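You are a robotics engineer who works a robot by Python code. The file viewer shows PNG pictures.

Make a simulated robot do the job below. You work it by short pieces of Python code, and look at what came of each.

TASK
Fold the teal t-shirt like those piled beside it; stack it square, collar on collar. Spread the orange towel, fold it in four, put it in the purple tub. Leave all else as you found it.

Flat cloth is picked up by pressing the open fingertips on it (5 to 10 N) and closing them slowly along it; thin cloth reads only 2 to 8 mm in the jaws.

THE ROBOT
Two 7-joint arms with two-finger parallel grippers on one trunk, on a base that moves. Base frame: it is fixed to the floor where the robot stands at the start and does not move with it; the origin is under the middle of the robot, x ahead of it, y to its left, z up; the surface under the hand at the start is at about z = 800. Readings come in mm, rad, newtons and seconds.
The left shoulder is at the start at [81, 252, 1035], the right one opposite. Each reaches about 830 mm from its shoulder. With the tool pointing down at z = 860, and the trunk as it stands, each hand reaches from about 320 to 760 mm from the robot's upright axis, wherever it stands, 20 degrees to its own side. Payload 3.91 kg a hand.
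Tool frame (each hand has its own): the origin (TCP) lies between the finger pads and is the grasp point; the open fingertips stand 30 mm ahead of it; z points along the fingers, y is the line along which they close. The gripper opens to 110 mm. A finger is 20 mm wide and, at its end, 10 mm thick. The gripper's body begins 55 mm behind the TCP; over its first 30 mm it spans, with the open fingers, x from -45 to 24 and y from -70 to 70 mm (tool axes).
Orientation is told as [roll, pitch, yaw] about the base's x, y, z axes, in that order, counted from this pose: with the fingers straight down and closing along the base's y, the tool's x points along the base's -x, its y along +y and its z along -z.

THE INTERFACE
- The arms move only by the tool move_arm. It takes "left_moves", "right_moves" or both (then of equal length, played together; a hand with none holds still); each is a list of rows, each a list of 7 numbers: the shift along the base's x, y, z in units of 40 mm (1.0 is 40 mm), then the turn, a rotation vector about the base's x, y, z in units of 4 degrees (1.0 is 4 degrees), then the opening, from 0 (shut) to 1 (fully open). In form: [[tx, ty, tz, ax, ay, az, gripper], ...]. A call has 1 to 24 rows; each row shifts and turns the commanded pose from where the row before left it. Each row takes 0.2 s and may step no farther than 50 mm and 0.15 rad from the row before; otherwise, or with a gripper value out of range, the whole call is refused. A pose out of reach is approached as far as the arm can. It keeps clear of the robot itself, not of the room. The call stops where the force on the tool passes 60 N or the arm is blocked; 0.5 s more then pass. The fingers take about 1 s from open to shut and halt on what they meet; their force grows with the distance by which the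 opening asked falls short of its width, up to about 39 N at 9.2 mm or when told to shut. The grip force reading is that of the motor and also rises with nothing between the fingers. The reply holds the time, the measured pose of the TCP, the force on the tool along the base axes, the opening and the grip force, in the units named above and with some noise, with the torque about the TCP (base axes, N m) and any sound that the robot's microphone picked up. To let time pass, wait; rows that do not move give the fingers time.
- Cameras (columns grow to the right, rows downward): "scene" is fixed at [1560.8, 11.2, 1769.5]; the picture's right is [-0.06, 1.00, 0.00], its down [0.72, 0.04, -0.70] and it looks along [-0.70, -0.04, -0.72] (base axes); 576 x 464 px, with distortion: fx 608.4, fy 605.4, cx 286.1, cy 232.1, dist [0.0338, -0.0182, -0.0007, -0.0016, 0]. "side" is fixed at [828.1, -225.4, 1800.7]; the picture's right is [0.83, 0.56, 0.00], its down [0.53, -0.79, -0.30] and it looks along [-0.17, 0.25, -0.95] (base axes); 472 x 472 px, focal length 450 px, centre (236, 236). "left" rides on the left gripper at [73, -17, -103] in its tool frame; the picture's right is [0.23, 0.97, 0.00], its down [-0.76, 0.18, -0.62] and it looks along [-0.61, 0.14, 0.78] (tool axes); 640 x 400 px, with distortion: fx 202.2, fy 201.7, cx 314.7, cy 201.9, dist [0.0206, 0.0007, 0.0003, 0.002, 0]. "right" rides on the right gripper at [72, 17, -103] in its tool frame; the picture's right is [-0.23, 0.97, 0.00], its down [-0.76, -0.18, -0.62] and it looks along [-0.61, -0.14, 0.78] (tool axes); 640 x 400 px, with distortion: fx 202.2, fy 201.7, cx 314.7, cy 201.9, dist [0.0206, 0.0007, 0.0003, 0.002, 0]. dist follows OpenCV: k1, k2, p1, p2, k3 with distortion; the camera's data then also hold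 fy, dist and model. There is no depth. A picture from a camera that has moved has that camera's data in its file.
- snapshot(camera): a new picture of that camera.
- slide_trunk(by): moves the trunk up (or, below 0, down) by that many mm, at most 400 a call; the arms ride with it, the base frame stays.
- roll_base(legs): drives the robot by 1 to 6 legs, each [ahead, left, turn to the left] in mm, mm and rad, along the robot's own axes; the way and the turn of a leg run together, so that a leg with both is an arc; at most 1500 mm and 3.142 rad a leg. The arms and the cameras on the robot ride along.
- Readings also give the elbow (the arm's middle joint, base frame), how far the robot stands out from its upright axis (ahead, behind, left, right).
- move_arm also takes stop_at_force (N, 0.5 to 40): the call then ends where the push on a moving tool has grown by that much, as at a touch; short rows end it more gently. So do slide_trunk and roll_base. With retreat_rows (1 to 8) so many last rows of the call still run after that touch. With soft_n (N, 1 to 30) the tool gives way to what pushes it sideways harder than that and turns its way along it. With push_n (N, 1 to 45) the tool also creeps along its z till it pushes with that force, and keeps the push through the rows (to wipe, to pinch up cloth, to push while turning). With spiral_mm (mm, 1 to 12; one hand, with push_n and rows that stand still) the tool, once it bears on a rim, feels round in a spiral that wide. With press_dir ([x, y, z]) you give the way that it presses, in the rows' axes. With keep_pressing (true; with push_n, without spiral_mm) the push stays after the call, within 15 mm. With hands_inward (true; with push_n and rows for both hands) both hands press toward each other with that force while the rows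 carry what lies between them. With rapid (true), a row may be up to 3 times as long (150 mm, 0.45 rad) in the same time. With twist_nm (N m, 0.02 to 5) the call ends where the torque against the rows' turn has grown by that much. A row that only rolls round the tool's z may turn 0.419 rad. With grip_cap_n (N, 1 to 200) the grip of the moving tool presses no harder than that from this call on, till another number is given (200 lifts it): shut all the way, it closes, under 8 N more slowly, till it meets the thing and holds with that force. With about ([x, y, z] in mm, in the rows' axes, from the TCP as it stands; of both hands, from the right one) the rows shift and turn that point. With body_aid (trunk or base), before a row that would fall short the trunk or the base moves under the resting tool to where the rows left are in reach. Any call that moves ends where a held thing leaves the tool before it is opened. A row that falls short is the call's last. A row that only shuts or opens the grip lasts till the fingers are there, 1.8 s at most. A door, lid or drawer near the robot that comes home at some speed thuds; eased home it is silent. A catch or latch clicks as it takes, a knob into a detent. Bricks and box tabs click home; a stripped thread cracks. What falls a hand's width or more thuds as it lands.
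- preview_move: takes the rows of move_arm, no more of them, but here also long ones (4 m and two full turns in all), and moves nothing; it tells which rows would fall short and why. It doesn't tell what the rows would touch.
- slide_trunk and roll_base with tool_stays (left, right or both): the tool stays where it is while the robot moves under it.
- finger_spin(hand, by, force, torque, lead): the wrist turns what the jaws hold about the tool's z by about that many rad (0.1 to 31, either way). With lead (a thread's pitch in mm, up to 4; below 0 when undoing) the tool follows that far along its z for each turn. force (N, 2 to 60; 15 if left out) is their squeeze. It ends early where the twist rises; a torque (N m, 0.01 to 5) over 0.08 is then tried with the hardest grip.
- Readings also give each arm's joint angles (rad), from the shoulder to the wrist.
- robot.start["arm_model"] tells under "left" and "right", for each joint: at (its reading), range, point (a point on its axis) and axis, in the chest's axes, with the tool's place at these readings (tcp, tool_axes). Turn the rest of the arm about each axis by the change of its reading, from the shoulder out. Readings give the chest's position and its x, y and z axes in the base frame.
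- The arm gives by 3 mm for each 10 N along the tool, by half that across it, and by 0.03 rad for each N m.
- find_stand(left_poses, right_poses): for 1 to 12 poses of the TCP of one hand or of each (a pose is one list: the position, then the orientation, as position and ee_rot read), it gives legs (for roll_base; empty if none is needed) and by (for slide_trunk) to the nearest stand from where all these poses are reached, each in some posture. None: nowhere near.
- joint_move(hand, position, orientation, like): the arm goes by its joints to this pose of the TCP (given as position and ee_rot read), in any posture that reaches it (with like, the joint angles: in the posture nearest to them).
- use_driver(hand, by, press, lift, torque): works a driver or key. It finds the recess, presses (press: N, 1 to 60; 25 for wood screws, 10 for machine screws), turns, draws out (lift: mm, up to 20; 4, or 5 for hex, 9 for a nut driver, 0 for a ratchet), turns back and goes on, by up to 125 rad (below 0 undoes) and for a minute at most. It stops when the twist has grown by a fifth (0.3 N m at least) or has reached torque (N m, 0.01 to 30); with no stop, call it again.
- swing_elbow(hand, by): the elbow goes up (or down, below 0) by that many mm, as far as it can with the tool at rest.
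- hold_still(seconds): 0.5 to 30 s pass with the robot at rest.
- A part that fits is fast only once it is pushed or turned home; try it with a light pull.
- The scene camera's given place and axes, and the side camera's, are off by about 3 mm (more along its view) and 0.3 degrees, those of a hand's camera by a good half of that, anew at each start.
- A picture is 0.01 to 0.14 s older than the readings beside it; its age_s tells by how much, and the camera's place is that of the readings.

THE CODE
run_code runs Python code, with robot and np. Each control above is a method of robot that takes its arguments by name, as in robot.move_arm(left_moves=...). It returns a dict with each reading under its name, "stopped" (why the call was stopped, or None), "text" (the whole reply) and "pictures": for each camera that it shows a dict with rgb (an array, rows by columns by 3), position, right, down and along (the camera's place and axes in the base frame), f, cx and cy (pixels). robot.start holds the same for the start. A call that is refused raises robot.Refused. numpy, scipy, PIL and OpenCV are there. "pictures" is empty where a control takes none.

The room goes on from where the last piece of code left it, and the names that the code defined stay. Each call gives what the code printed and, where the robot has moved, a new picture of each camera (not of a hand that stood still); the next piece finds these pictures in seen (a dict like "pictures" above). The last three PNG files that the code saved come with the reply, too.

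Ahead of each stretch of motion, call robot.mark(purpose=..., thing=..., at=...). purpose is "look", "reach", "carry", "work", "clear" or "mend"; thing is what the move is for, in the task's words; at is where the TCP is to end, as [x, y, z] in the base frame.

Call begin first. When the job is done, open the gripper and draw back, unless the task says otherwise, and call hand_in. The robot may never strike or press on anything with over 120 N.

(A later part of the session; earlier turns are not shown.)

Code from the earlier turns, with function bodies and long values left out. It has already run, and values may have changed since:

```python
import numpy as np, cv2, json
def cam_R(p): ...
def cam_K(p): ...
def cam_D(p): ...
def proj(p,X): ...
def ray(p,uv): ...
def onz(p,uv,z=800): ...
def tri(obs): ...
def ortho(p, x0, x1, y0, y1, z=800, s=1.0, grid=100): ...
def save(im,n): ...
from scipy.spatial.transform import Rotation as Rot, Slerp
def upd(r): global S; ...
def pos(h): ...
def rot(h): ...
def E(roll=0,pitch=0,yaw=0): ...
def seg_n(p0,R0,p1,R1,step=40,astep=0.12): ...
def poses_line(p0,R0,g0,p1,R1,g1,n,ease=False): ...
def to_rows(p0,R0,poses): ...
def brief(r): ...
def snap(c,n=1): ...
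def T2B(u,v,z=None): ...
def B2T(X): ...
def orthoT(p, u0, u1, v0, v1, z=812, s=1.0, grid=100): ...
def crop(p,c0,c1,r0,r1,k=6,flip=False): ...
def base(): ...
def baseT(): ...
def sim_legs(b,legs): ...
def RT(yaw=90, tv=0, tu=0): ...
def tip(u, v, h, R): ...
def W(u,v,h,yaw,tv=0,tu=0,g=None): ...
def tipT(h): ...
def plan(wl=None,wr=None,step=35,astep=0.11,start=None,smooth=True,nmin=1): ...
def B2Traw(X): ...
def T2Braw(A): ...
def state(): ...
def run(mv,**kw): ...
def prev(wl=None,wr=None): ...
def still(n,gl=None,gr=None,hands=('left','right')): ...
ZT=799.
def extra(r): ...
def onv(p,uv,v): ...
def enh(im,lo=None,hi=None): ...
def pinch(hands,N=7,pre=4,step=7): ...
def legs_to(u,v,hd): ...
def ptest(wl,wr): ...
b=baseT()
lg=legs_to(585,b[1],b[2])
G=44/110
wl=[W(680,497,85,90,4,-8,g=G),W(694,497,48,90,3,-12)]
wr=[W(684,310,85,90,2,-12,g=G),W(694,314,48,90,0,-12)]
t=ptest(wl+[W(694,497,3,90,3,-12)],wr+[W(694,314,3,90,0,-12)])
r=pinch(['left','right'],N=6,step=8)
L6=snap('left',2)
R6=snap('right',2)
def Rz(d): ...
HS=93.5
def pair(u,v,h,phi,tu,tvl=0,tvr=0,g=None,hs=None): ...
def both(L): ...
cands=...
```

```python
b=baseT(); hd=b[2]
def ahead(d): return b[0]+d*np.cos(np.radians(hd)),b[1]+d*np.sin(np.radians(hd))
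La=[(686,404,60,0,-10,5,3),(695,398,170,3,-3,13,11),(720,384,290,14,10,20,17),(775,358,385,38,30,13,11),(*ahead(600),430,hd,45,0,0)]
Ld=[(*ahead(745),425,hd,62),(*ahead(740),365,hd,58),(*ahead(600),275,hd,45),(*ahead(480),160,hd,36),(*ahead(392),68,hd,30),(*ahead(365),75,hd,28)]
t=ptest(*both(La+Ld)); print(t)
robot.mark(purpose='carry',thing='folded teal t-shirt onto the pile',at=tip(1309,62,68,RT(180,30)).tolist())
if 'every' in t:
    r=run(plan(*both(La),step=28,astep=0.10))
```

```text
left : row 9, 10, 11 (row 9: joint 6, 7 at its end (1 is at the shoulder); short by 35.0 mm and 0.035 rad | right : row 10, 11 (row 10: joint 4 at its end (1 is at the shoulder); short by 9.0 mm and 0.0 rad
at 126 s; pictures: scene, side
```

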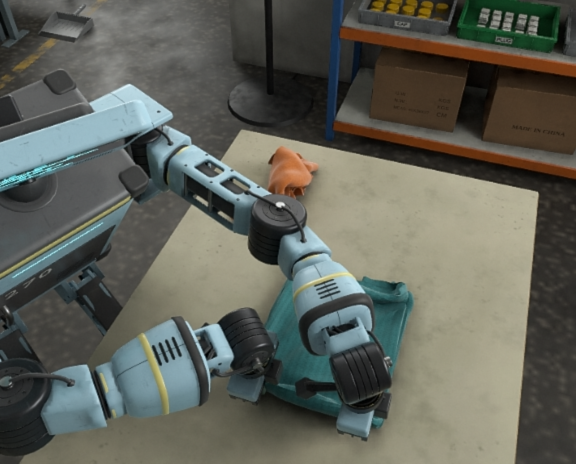

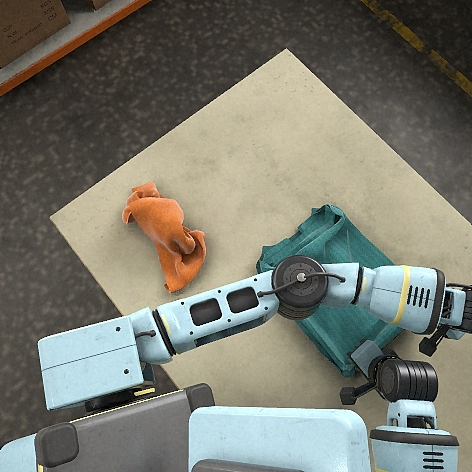

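```python
def rel(u,v,h,tu,BU,BV,BH,phi=90):
    # pose pair wanted with the base at (BU,BV,BH), told for the base as it stands now
    d=np.array([u-BU,v-BV]); a=np.radians(hd-BH); q=np.array([[np.cos(a),-np.sin(a)],[np.sin(a),np.cos(a)]])@d
    return (b[0]+q[0],b[1]+q[1],h,phi+hd-BH,tu)
for BU,BV,BH in[(1309,-400,90),(1309,-380,100),(1350,-380,100),(1380,-370,105),(1380,-400,100),(1400,-380,110),(1360,-400,90)]:
    Ld=[rel(1309,v,h,tu,BU,BV,BH) for v,h,tu in[(300,430,58),(410,420,72),(405,365,68),(270,275,50),(150,160,36),(62,68,28),(40,75,26)]]
    print(BU,BV,BH,ptest(*both(La[:4]+Ld)))
```

```text
1309 -400 90 left : row 10, 11 (row 10: joint 6, 7 at its end (1 is at the shoulder); short by 32.0 mm and 0.035 rad
1309 -380 100 left : row 11 (row 11: joint 6, 7 at its end (1 is at the shoulder); short by 19.0 mm and 0.035 rad | right : row 10, 11 (row 10: joint 4 at its end (1 is at the shoulder); short by 6.0 mm and 0.0 rad
1350 -380 100 every row is in reach;
1380 -370 105 every row is in reach;
1380 -400 100 every row is in reach;
1400 -380 110 left : row 6, 7 (row 6: the arm would meet the robot's body; short by 35.0 mm and 0.07 rad
1360 -400 90 left : row 11 (row 11: joint 6, 7 at its end (1 is at the shoulder); short by 13.0 mm and 0.017 rad
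at 126 s; pictures: scene, side
```

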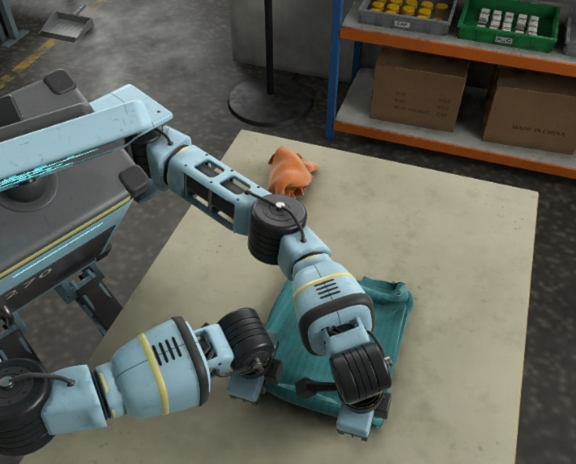

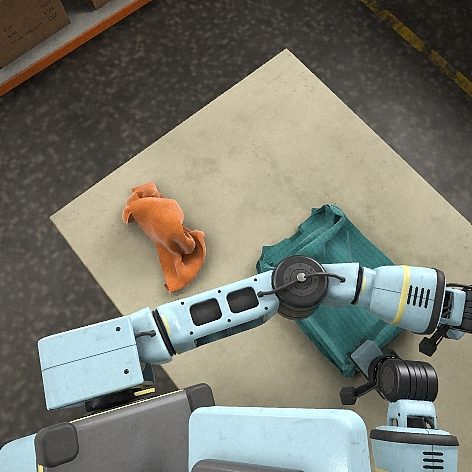

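```python
BT=(1370,-390,100)
Lc=La[:4]+[rel(1309,290,435,56,*BT)]
print(np.round(Lc[-1]))
t=ptest(*both(Lc+[rel(1309,v,h,tu,*BT) for v,h,tu in[(410,420,72),(405,365,68),(270,275,50),(150,160,36),(62,68,28),(40,75,26)]])); print(t)
robot.mark(purpose='carry',thing='folded teal t-shirt onto the pile',at=tip(1309,62,68,RT(180,30)).tolist())
if 'every' in t:
    r=run(plan(*both(Lc),step=28,astep=0.10))
```

```text
[924. 377. 435.  55.  56.]
every row is in reach;
  left tip [848.2 431.8 432.1] dir [ 0.47  0.68 -0.56] F(u,v,z) [ 1.4 -0.2  0.7] open 6.2 gf 32.3 elbow [ 496.1  252.7 1171. ] q [ 2.55  0.16 -1.1   1.16  0.99 -1.51  2.31]
  right tip [1004.1  324.3  430.8] dir [ 0.48  0.68 -0.55] F(u,v,z) [-0.7  0.1 -2.3] open 6.4 gf 31.9 elbow [1058.6  -48.3 1209. ] q [ 2.74  0.41 -1.42  1.41  1.13 -1.62 -0.49]
  t 130.4 base [ 586.7 -216.1   65.3] stopped None trunk [-294.0, 220.0]
at 130 s; pictures: scene, right, left, side
```

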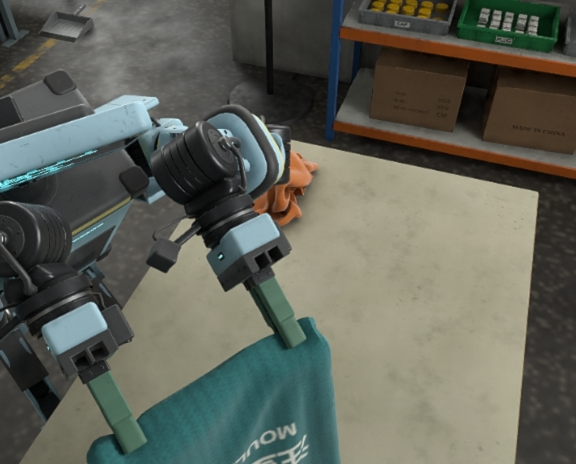

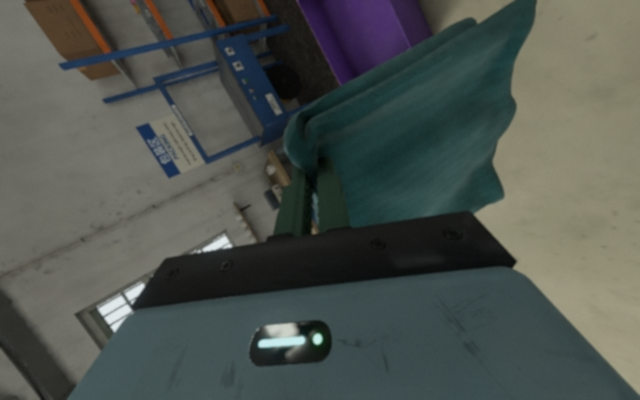

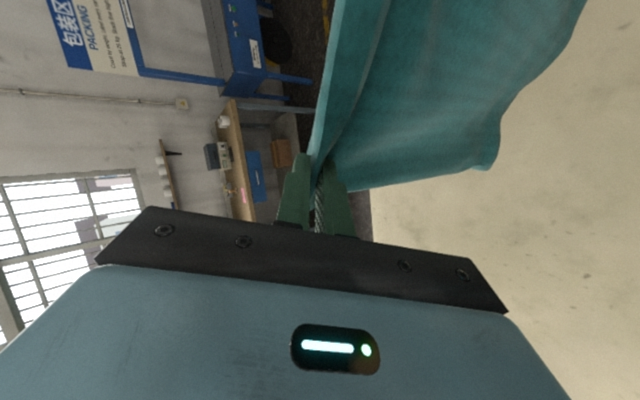

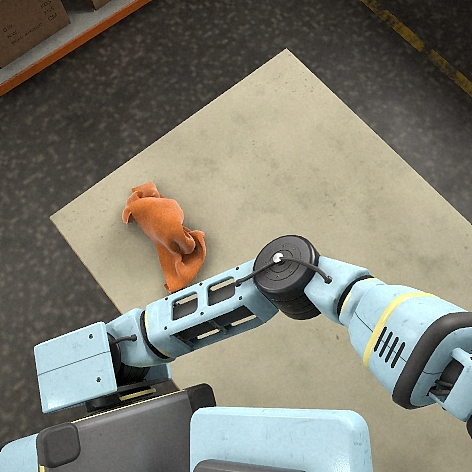

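```python
L6=snap('left',4);R6=snap('right',4);SC=snap('scene',3)
save(enh(crop(R6,270,560,0,250,4),5,150),'a.png');save(enh(crop(L6,290,600,0,220,4),5,190),'b.png')
save(crop(SC,60,380,290,464,3),'c.png')
```

```text
at 133 s; pictures: a.png, b.png, c.png
```

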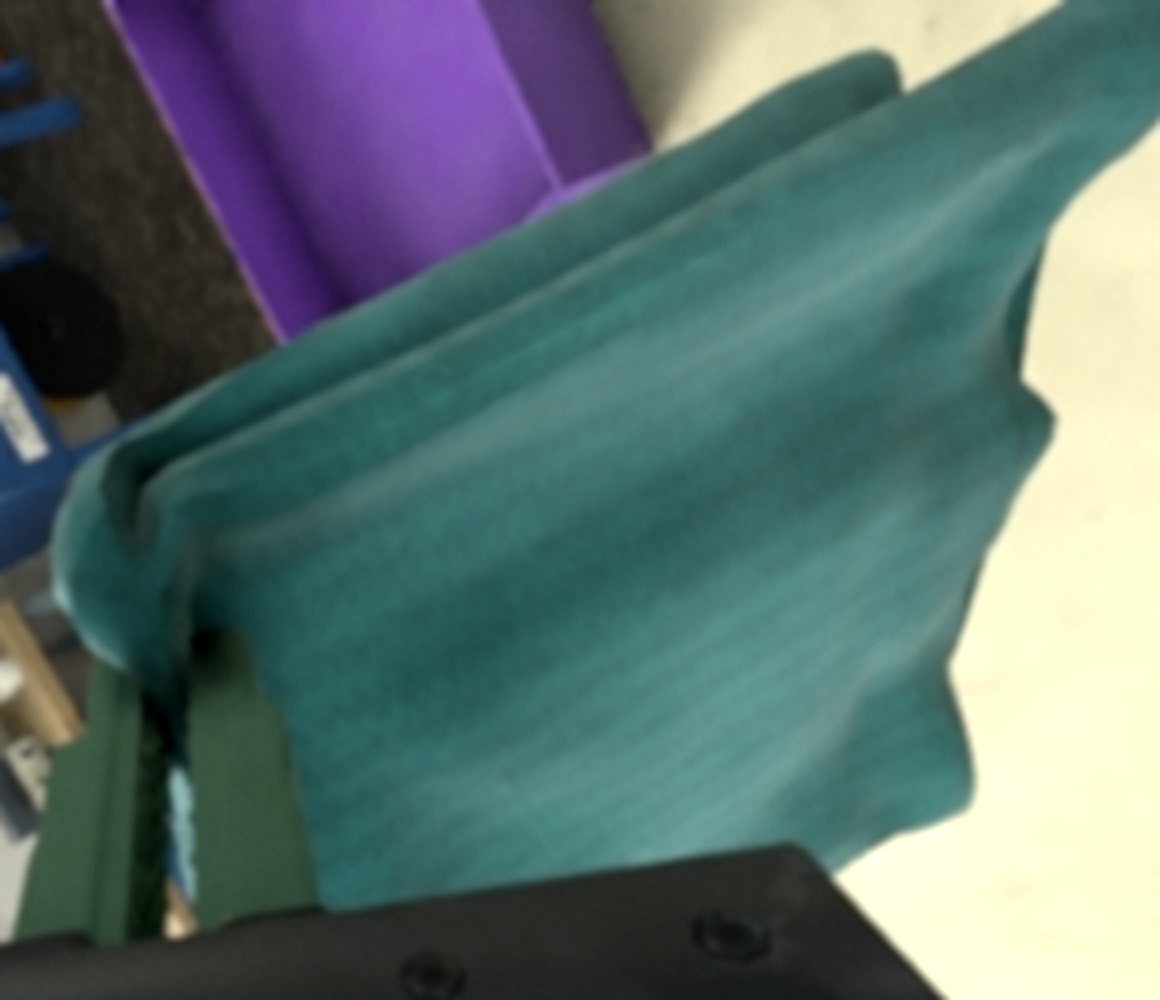

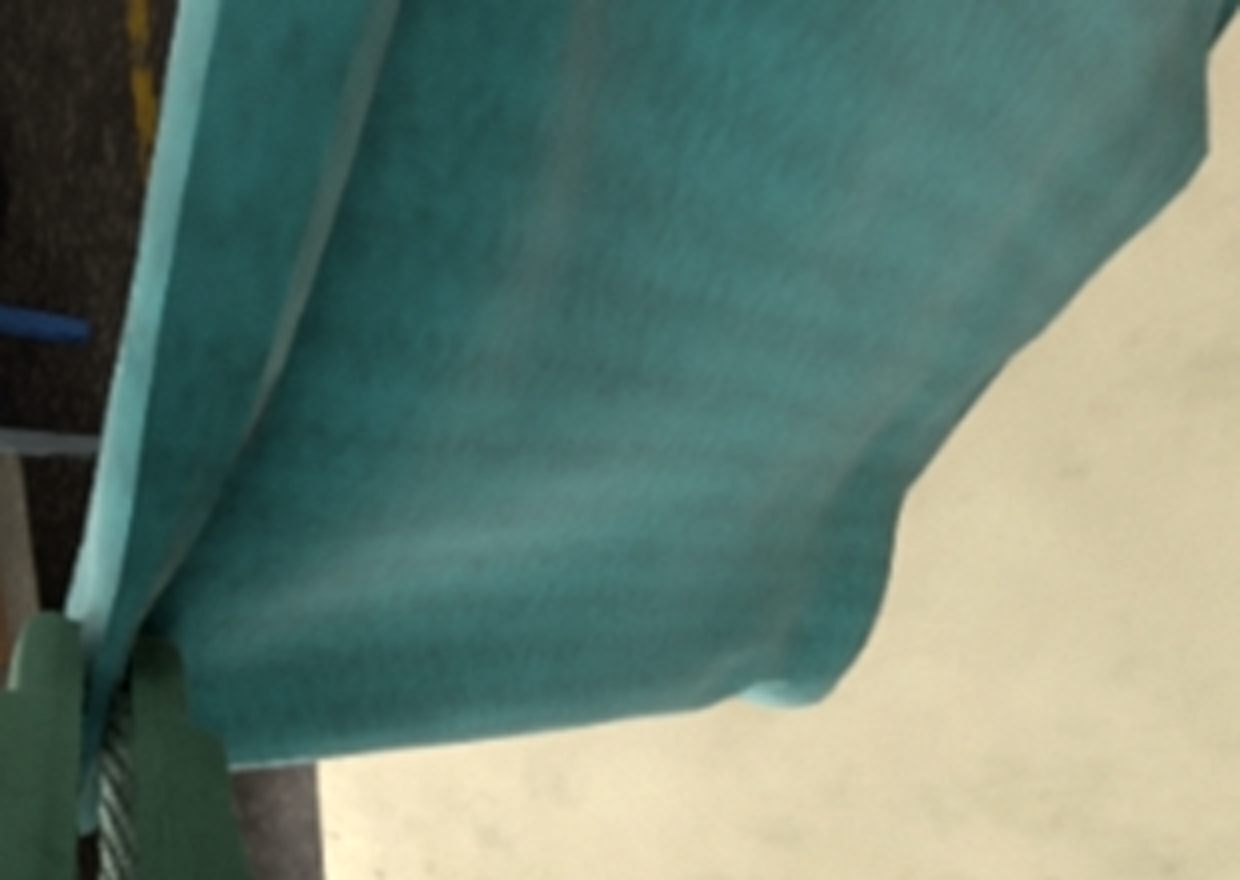

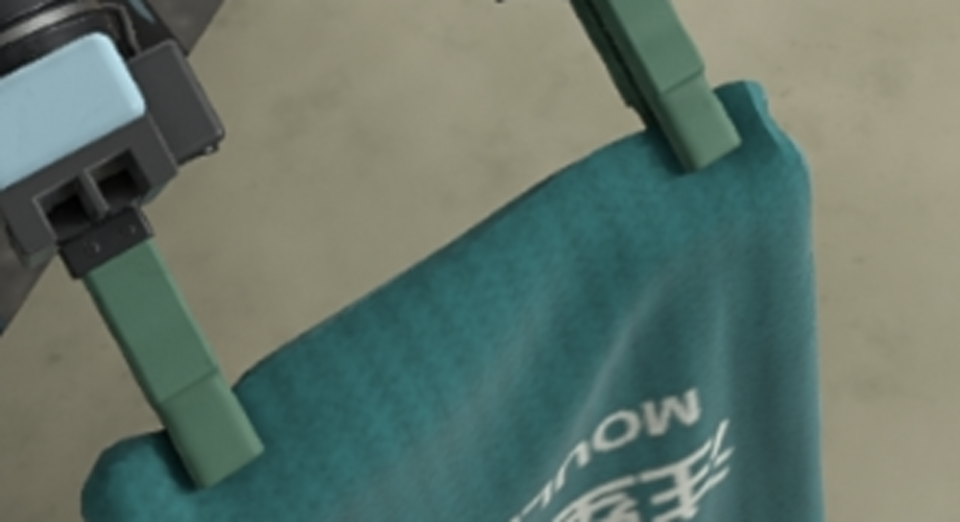

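```python
lg=legs_to(*BT); sim_legs(base(),lg); print(lg)
r=upd(robot.roll_base(legs=lg)); extra(r); state()
L6=snap('left',4);R6=snap('right',4)
save(np.hstack([orthoT(R6,1100,1550,-20,560,z=853,s=1.4,grid=50),orthoT(L6,1100,1550,-20,560,z=853,s=1.4,grid=50)]),'a.png')
```

```text
[1370. -390.] 100.0
[[-73.10501985179759, -811.5085777960602, 0.6063125594312198]]
  left tip [1212.1  293.1  432.1] dir [-0.    0.83 -0.55] F(u,v,z) [1.2 0.6 0.5] open 6.2 gf 31.8 elbow [1025.9  -54.5 1170. ] q [ 2.54  0.16 -1.1   1.16  0.99 -1.51  2.31]
  right tip [1401.3  295.   430.8] dir [-0.    0.83 -0.55] F(u,v,z) [-0.2 -1.1 -2.5] open 6.4 gf 31.7 elbow [1660.3   20.9 1209.9] q [ 2.74  0.41 -1.42  1.41  1.12 -1.62 -0.49]
  t 140.4 base [1370.3 -381.   100.5] stopped None trunk [-295.0, 220.0]
at 141 s; pictures: scene, right, left, side, a.png
```

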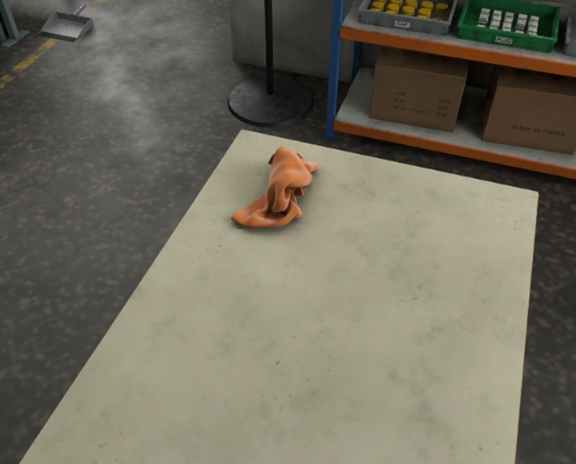

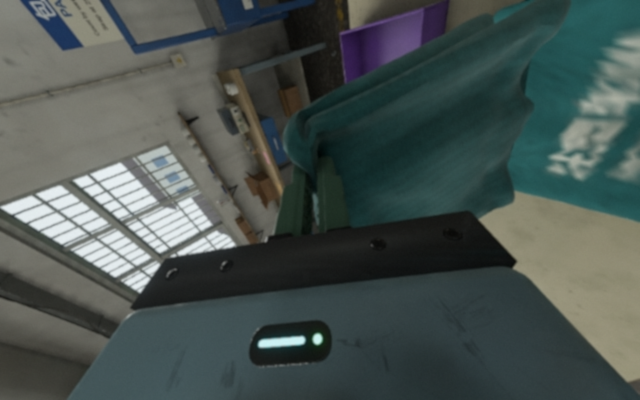

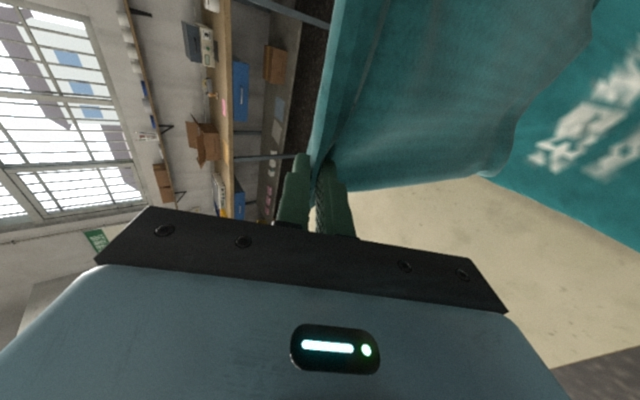

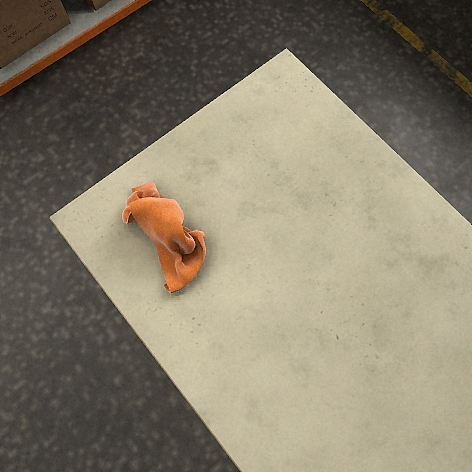

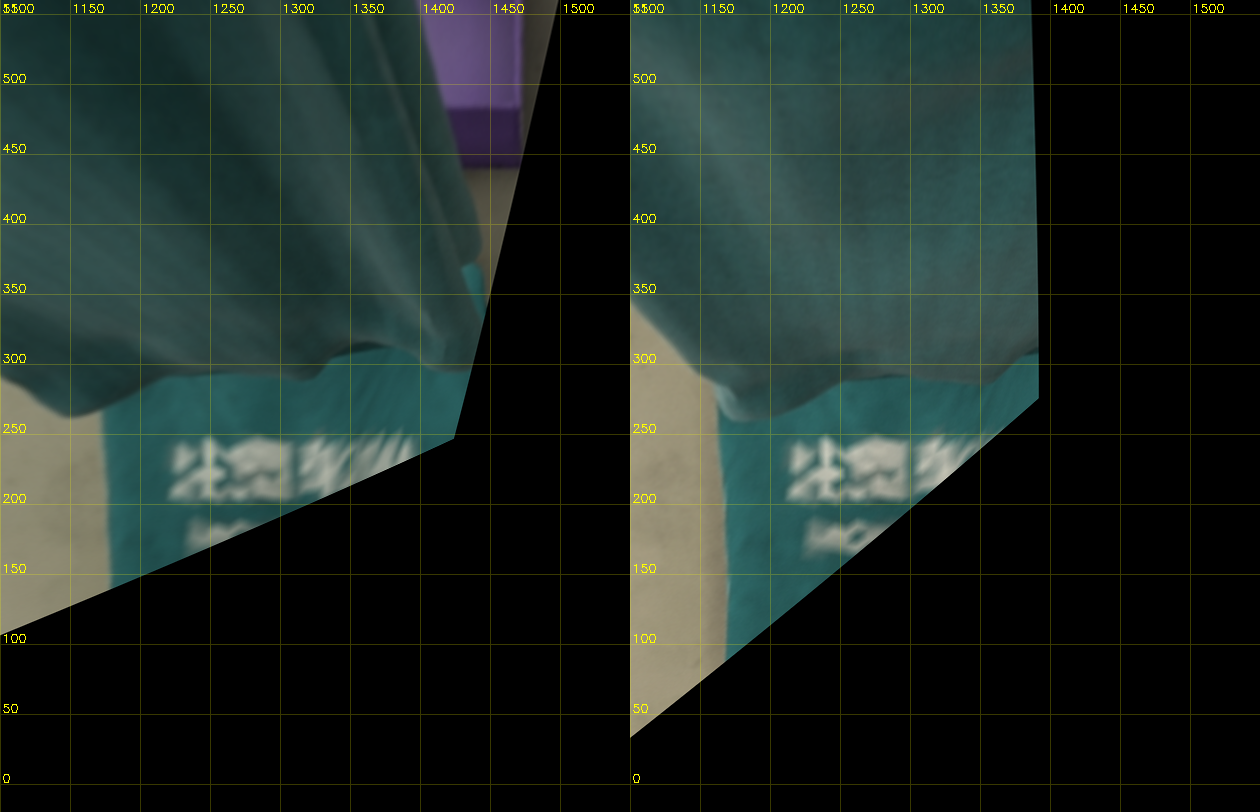

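```python
def tri2(pa,ta,pb,tb,z):
    X,e=tri([(pa,proj(pa,[T2B(*ta,z)])[0]),(pb,proj(pb,[T2B(*tb,z)])[0])]); t=B2T([X])[0]; t[2]-=ZT; return t,e
print(B2T([R6['position'],L6['position']]))
print(tri2(R6,(1150,263),L6,(1182,260),853))
print(tri2(R6,(1318,290),L6,(1352,286),853))
print(tri2(R6,(1215,291),L6,(1245,288),853))
print(tri2(R6,(1220,205),L6,(1212,204),853))
```

```text
[[1474.6  175.1 1288.8]
 [1286.   191.8 1317.6]]
(array([1195.7,  250.8,  115.3]), [array([-0.1, -0. ]), array([0.1, 0.1])])
(array([1342.4,  272.2,  121.8]), [array([-0.1,  0. ]), array([0.1, 0. ])])
(array([1250.2,  275.5,  113.1]), [array([-0.2, -0. ]), array([0.2, 0.1])])
(array([1209.1,  205.4,   35.5]), [array([0.9, 0.2]), array([-0.7, -0.3])])
at 141 s; pictures: none, as the robot has not moved
```

```python
HS=94.5
Ld=[(1305,375,428,90,66),(1305,410,395,90,70),(1305,410,360,90,68)]
Le=[(1305,370,351,90,62),(1305,320,322,90,56),(1305,250,265,90,48),(1305,170,187,90,39)]
t=ptest(*both(Ld+Le+[(1305,100,112,90,32),(1305,64,72,90,28),(1305,40,80,90,26)])); print(t)
if 'every' in t:
    r=run(plan(*both(Ld),step=20,astep=0.07))
```

```text
every row is in reach;
  left tip [1210.9  409.8  359.6] dir [ 0.    0.93 -0.37] F(u,v,z) [1.1 1.1 0.9] open 6.2 gf 31.7 elbow [1054.9  -27.6 1113.1] q [ 2.37  0.06 -1.19  0.92  0.75 -1.06  2.29]
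  right tip [1399.6  409.8  359.7] dir [ 0.    0.93 -0.37] F(u,v,z) [-0.9 -0.9 -2.4] open 6.4 gf 32.1 elbow [1651.7   51.9 1151. ] q [ 2.54  0.4  -1.53  1.3   0.8  -1.28 -0.42]
  t 143.7 base [1370.4 -381.   100.5] stopped None trunk [-295.0, 220.0]
at 144 s; pictures: scene, right, left, side
```

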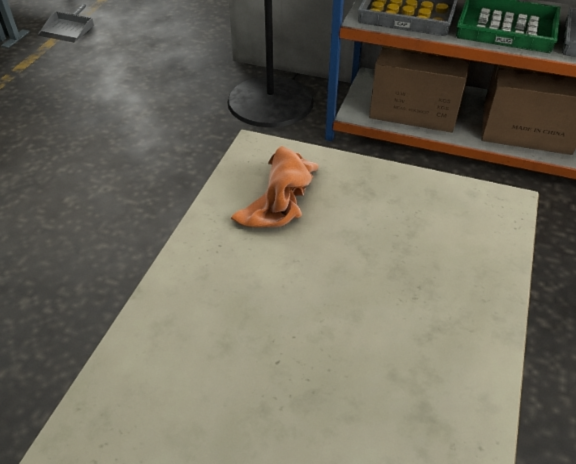

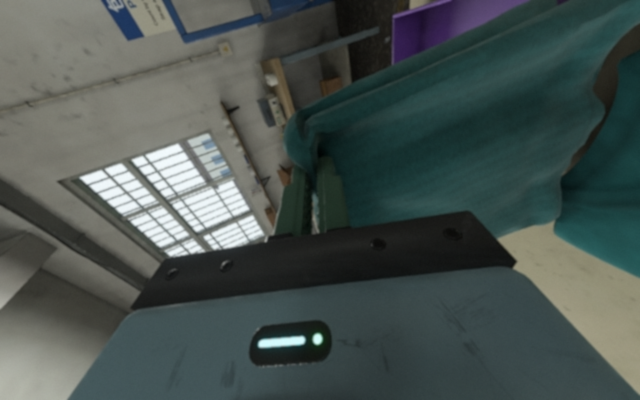

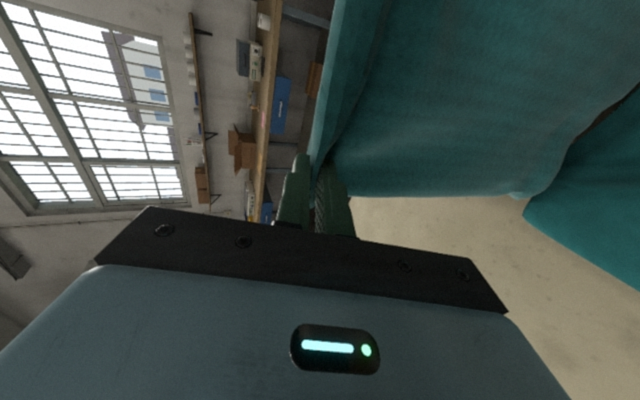

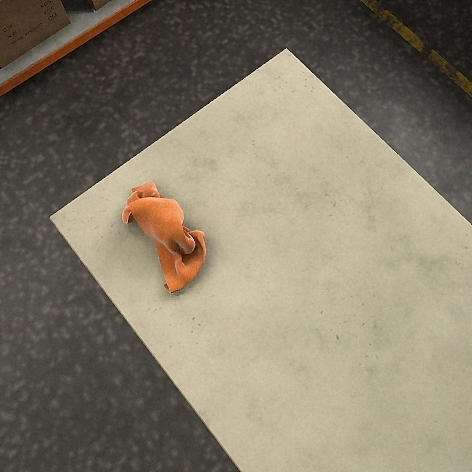

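```python
r=run(plan(*both(Le),step=20,astep=0.07))
L6=snap('left',4);R6=snap('right',4)
save(np.hstack([orthoT(R6,1100,1550,-20,520,z=860,s=1.4,grid=50),orthoT(L6,1100,1550,-20,520,z=860,s=1.4,grid=50)]),'a.png')
save(enh(crop(R6,270,640,0,280,3),5,140),'b.png')
```

```text
left tip [1210.4  170.6  187.2] dir [-0.    0.63 -0.78] F(u,v,z) [1.  0.4 0.7] open 6.2 gf 31.8 elbow [ 939.3  -60.2 1045. ] q [ 2.16  0.43 -1.18  1.94  1.04 -1.72  2.74]
  right tip [1399.9  170.9  187.3] dir [ 0.    0.63 -0.78] F(u,v,z) [-0.4 -0.2 -1.5] open 6.2 gf 31.9 elbow [1705.    50.3 1118. ] q [ 2.44  0.57 -1.48  2.08  1.22 -1.74  0.05]
  t 148.8 base [1370.5 -381.   100.5] stopped None trunk [-295.0, 220.0]
at 149 s; pictures: scene, right, left, side, a.png, b.png
```

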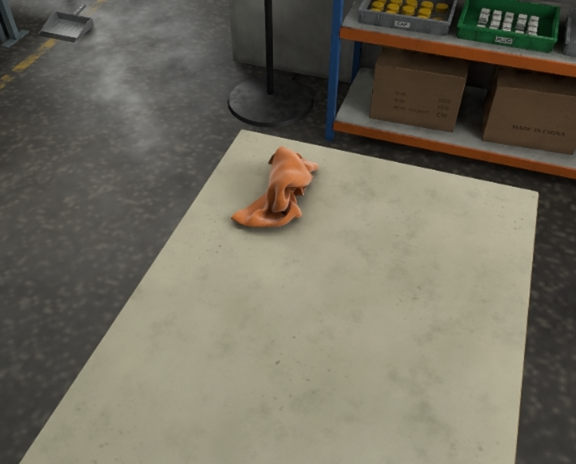

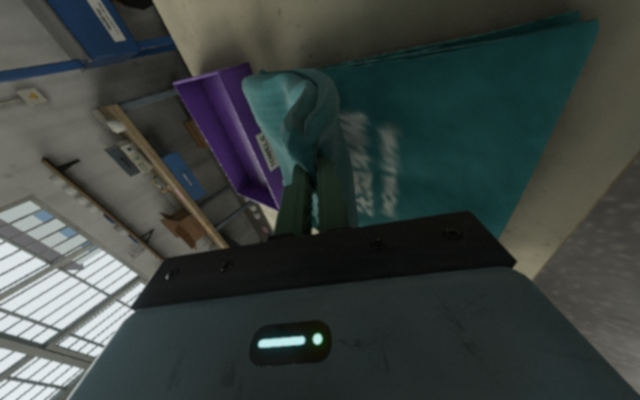

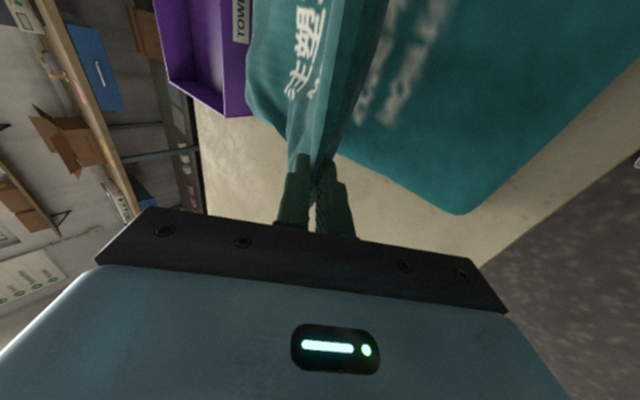

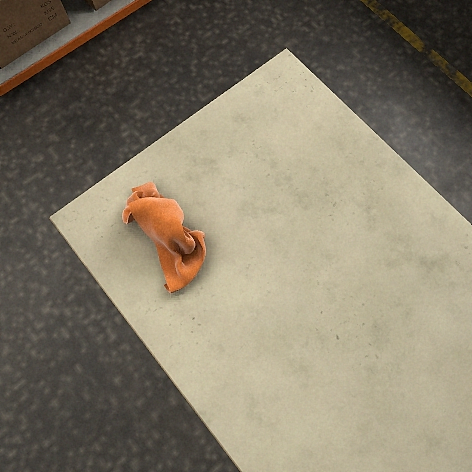

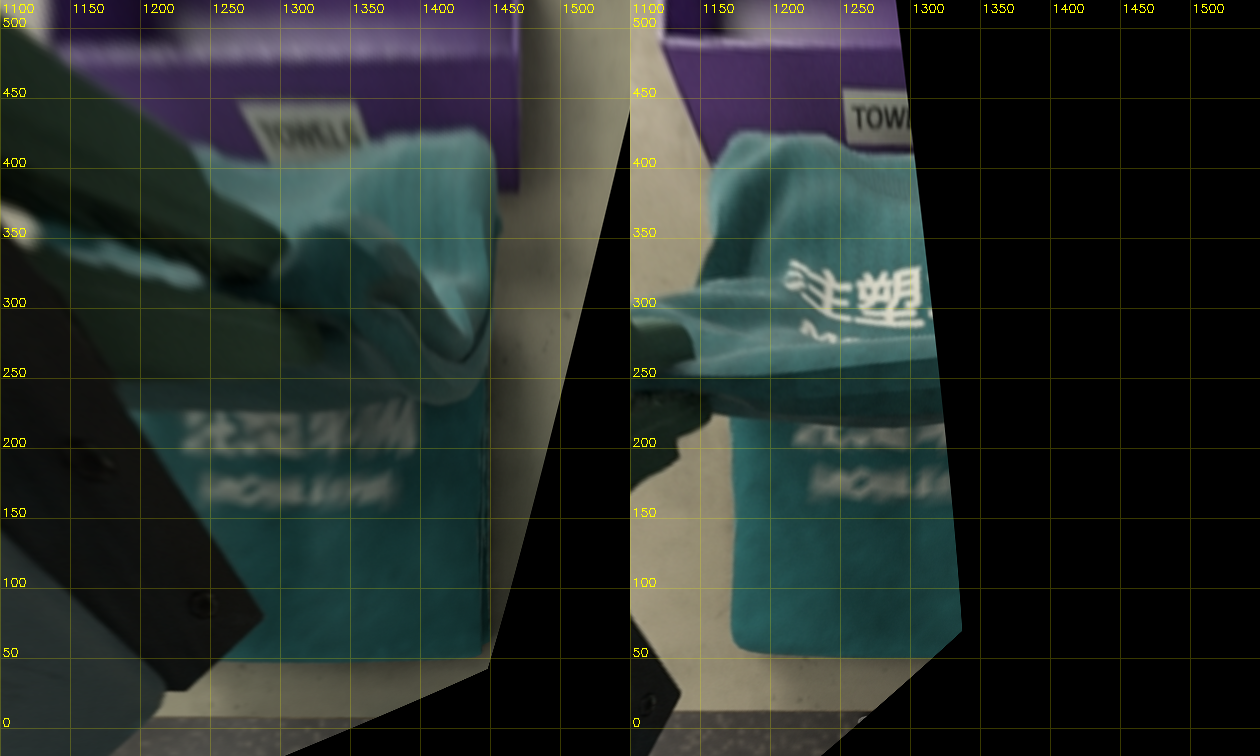

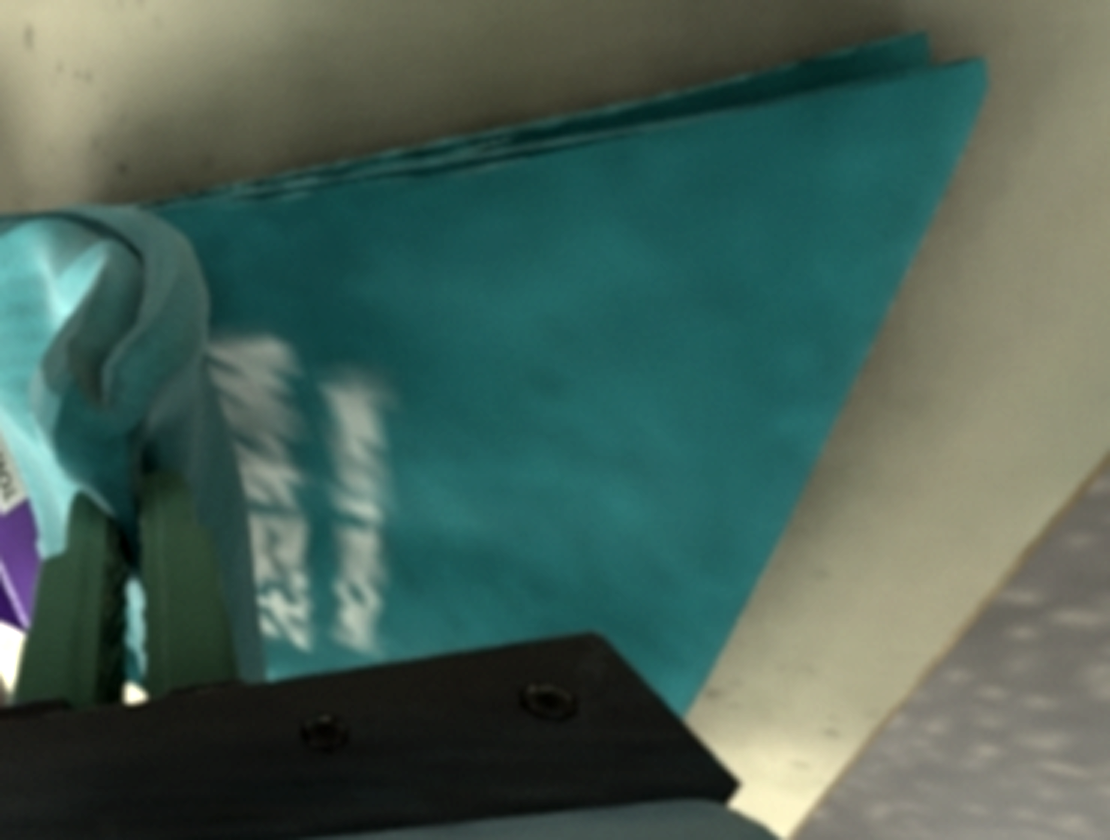

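```python
r=run(plan(*both([(1305,120,140,90,34),(1305,78,96,90,30)]),step=16,astep=0.07))
L6=snap('left',4);R6=snap('right',4)
save(np.hstack([orthoT(R6,1100,1550,-20,520,z=875,s=1.4,grid=50),orthoT(L6,1100,1550,-20,520,z=875,s=1.4,grid=50)]),'a.png')
save(np.vstack([enh(crop(R6,150,600,0,260,2.6),5,160),enh(crop(L6,130,580,0,260,2.6),5,200)]),'b.png')
```

```text
left tip [1210.5   77.8   96. ] dir [ 0.01  0.5  -0.87] F(u,v,z) [0.8 0.8 0.5] open 6.2 gf 32.2 elbow [916.  -76.9 999. ] q [ 2.02  0.52 -1.24  2.23  1.09 -1.78  2.96]
  right tip [1399.8   77.7   96.1] dir [-0.    0.5  -0.87] F(u,v,z) [ 0.2  0.7 -1.1] open 6.2 gf 31.7 elbow [1694.6   62.  1081. ] q [ 2.32  0.55 -1.52  2.33  1.26 -1.76  0.36]
  t 151.2 base [1370.4 -381.   100.5] stopped None trunk [-295.0, 220.0]
at 151 s; pictures: scene, right, left, side, a.png, b.png
```

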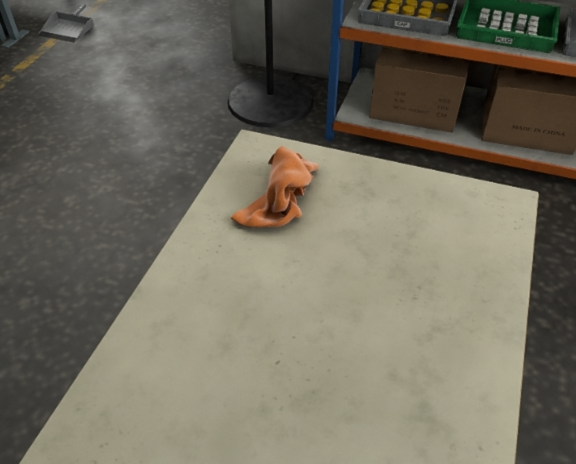

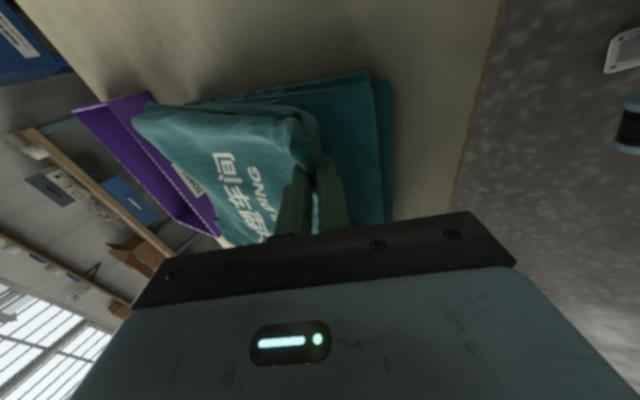

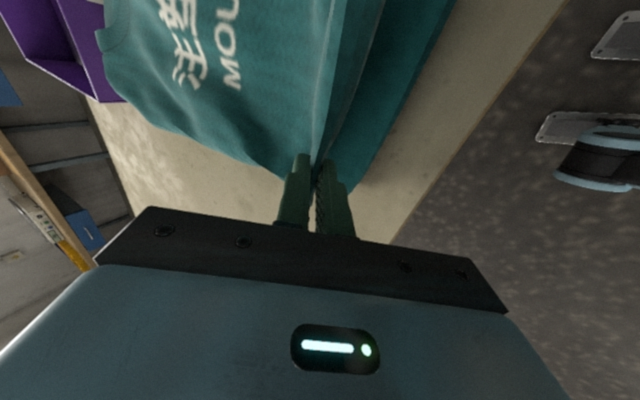

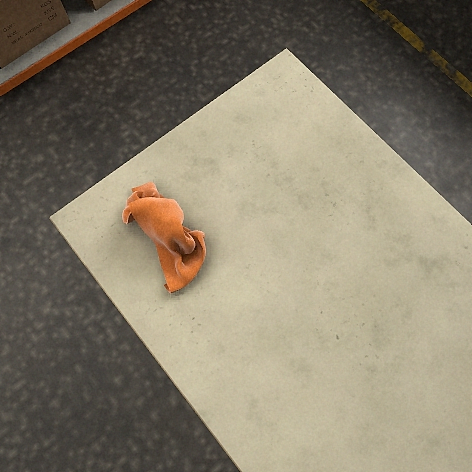

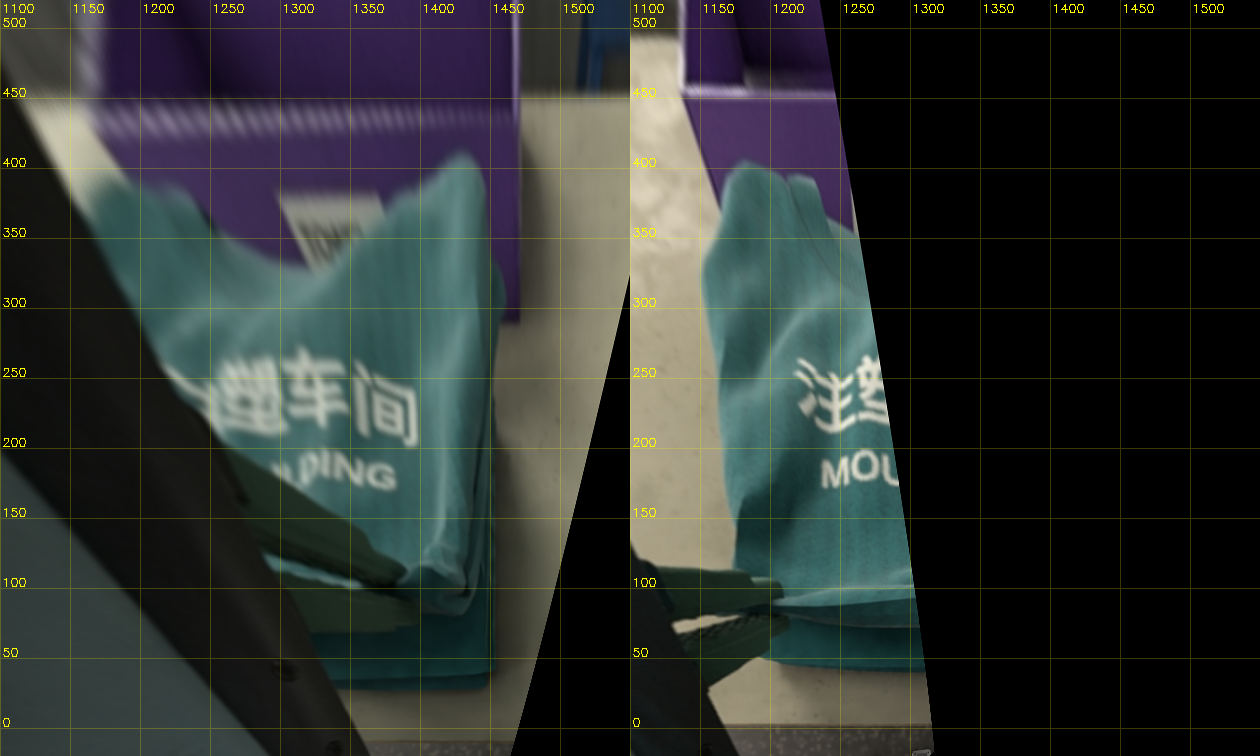

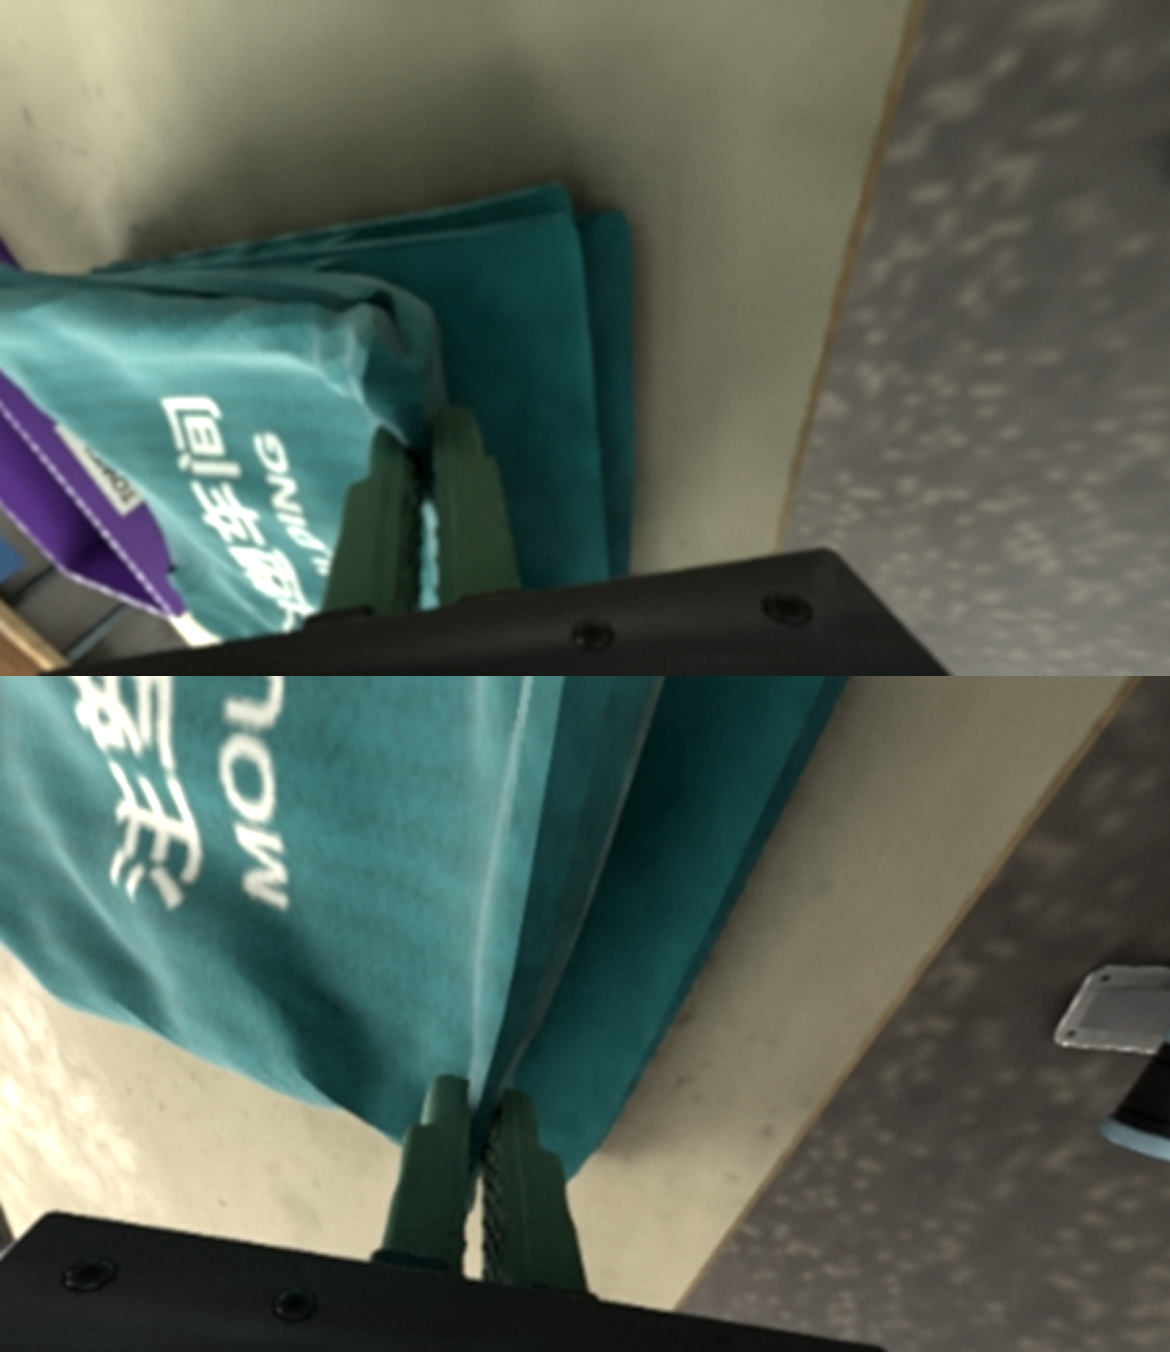

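```python
L1_=[(1305,64,72,90,28)]
L2_=[dict(u=1305,v=62,h=74,phi=90,tu=28,g=0.24),dict(u=1305,v=52,h=88,phi=90,tu=26,g=0.4),dict(u=1305,v=45,h=125,phi=90,tu=22,g=0.5)]
print(ptest(*both(L1_+L2_)))
r=run(plan(*both(L1_),step=10,astep=0.05))
robot.mark(purpose='clear',thing='folded teal t-shirt on the pile',at=tip(1305,45,125,RT(180,22)).tolist())
r=run(plan(*both(L2_),step=12,astep=0.05,nmin=7))
```

```text
every row is in reach;
  left tip [1210.8   65.4   74.1] dir [-0.01  0.48 -0.88] F(u,v,z) [1.  2.6 5.3] open 6.4 gf 32.9 elbow [916.4 -77.8 986. ] q [ 1.98  0.52 -1.27  2.26  1.07 -1.79  2.99]
  right tip [1399.1   64.2   73.2] dir [-0.    0.48 -0.88] F(u,v,z) [0.5 1.6 2.2] open 6.4 gf 32.1 elbow [1689.6   64.6 1067.1] q [ 2.27  0.53 -1.56  2.36  1.23 -1.76  0.41]
  t 155.0 base [1370.5 -380.9  100.5] stopped None trunk [-295.0, 220.0]
  left tip [1210.1   43.5  122.5] dir [ 0.01  0.37 -0.93] F(u,v,z) [ 0.2 -0.   0.6] open 54.8 gf 0.1 elbow [ 916.3  -74.8 1033.1] q [ 2.12  0.51 -1.21  2.22  1.37 -1.82  3.  ]
  right tip [1399.9   44.4  124.4] dir [-0.    0.37 -0.93] F(u,v,z) [ 0.2  0.6 -1.1] open 53.2 gf 0.0 elbow [1692.7   57.2 1103.9] q [ 2.38  0.54 -1.44  2.31  1.52 -1.76  0.36]
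  t 156.8 base [1370.4 -381.   100.5] stopped None trunk [-295.0, 220.0]
at 157 s; pictures: scene, right, left, side
```

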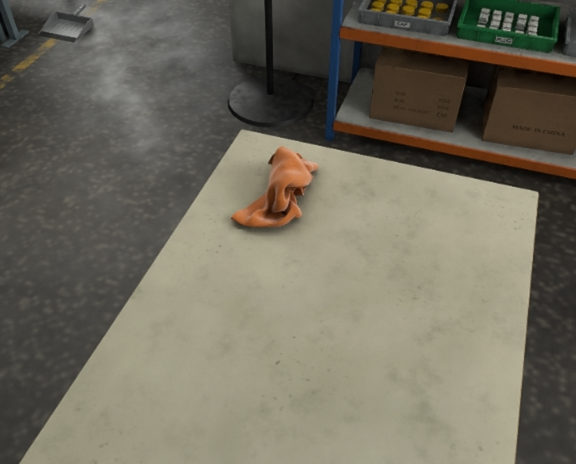

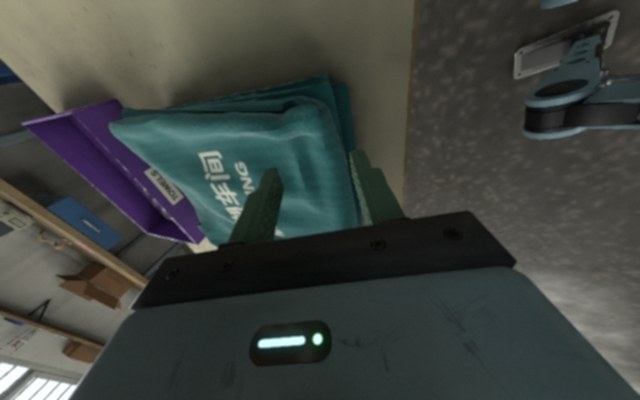

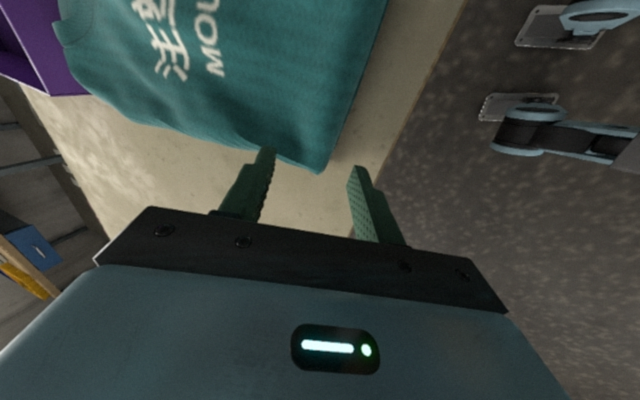

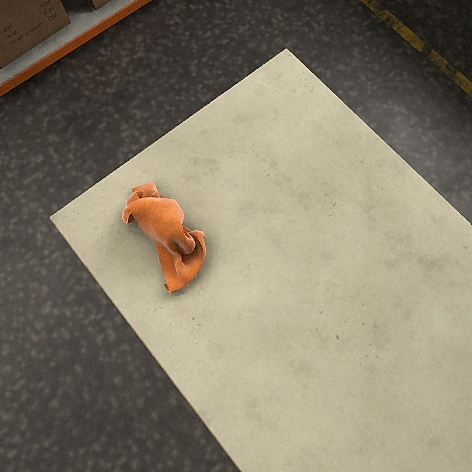

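```python
wl=[W(1215,80,200,150,12,g=0.7),W(1270,140,290,100,2,g=0.7)]
wr=[W(1450,80,190,160,12,g=0.7),W(1530,170,250,140,0,g=0.7)]
t=ptest(wl,wr); print(t)
if 'every' in t:
    robot.mark(purpose='clear',thing='folded teal t-shirt on the pile',at=wl[-1][0].tolist())
    r=run(plan(wl,wr,step=36,astep=0.125))
    L9=snap('left',6);R9=snap('right',6)
    save(np.hstack([orthoT(L9,1100,1500,0,480,z=875,s=1.6,grid=50),orthoT(R9,1100,1500,0,480,z=875,s=1.6,grid=50)]),'a.png')
    print(B2T([L9['position'],R9['position']]))
```

```text
every row is in reach;
  left tip [1270.   140.1  290.6] dir [ 0.    0.04 -1.  ] F(u,v,z) [-0.3  0.1  0.5] open 76.8 gf 0.0 elbow [1057.   -57.  1188.1] q [ 2.63  0.08 -1.41  1.1   1.89 -1.92  1.11]
  right tip [1529.6  169.8  249.5] dir [ 0.  0. -1.] F(u,v,z) [-0.1  0.3  0. ] open 77.2 gf 0.1 elbow [1764.9   15.  1142.1] q [ 2.58  0.76 -1.45  1.58  1.9  -1.96  0.22]
  t 159.6 base [1370.5 -381.   100.5] stopped None trunk [-295.0, 220.0]
[[1299.7   66.7 1219.4]
 [1574.9  110.1 1181.2]]
at 160 s; pictures: scene, right, left, side, a.png
```

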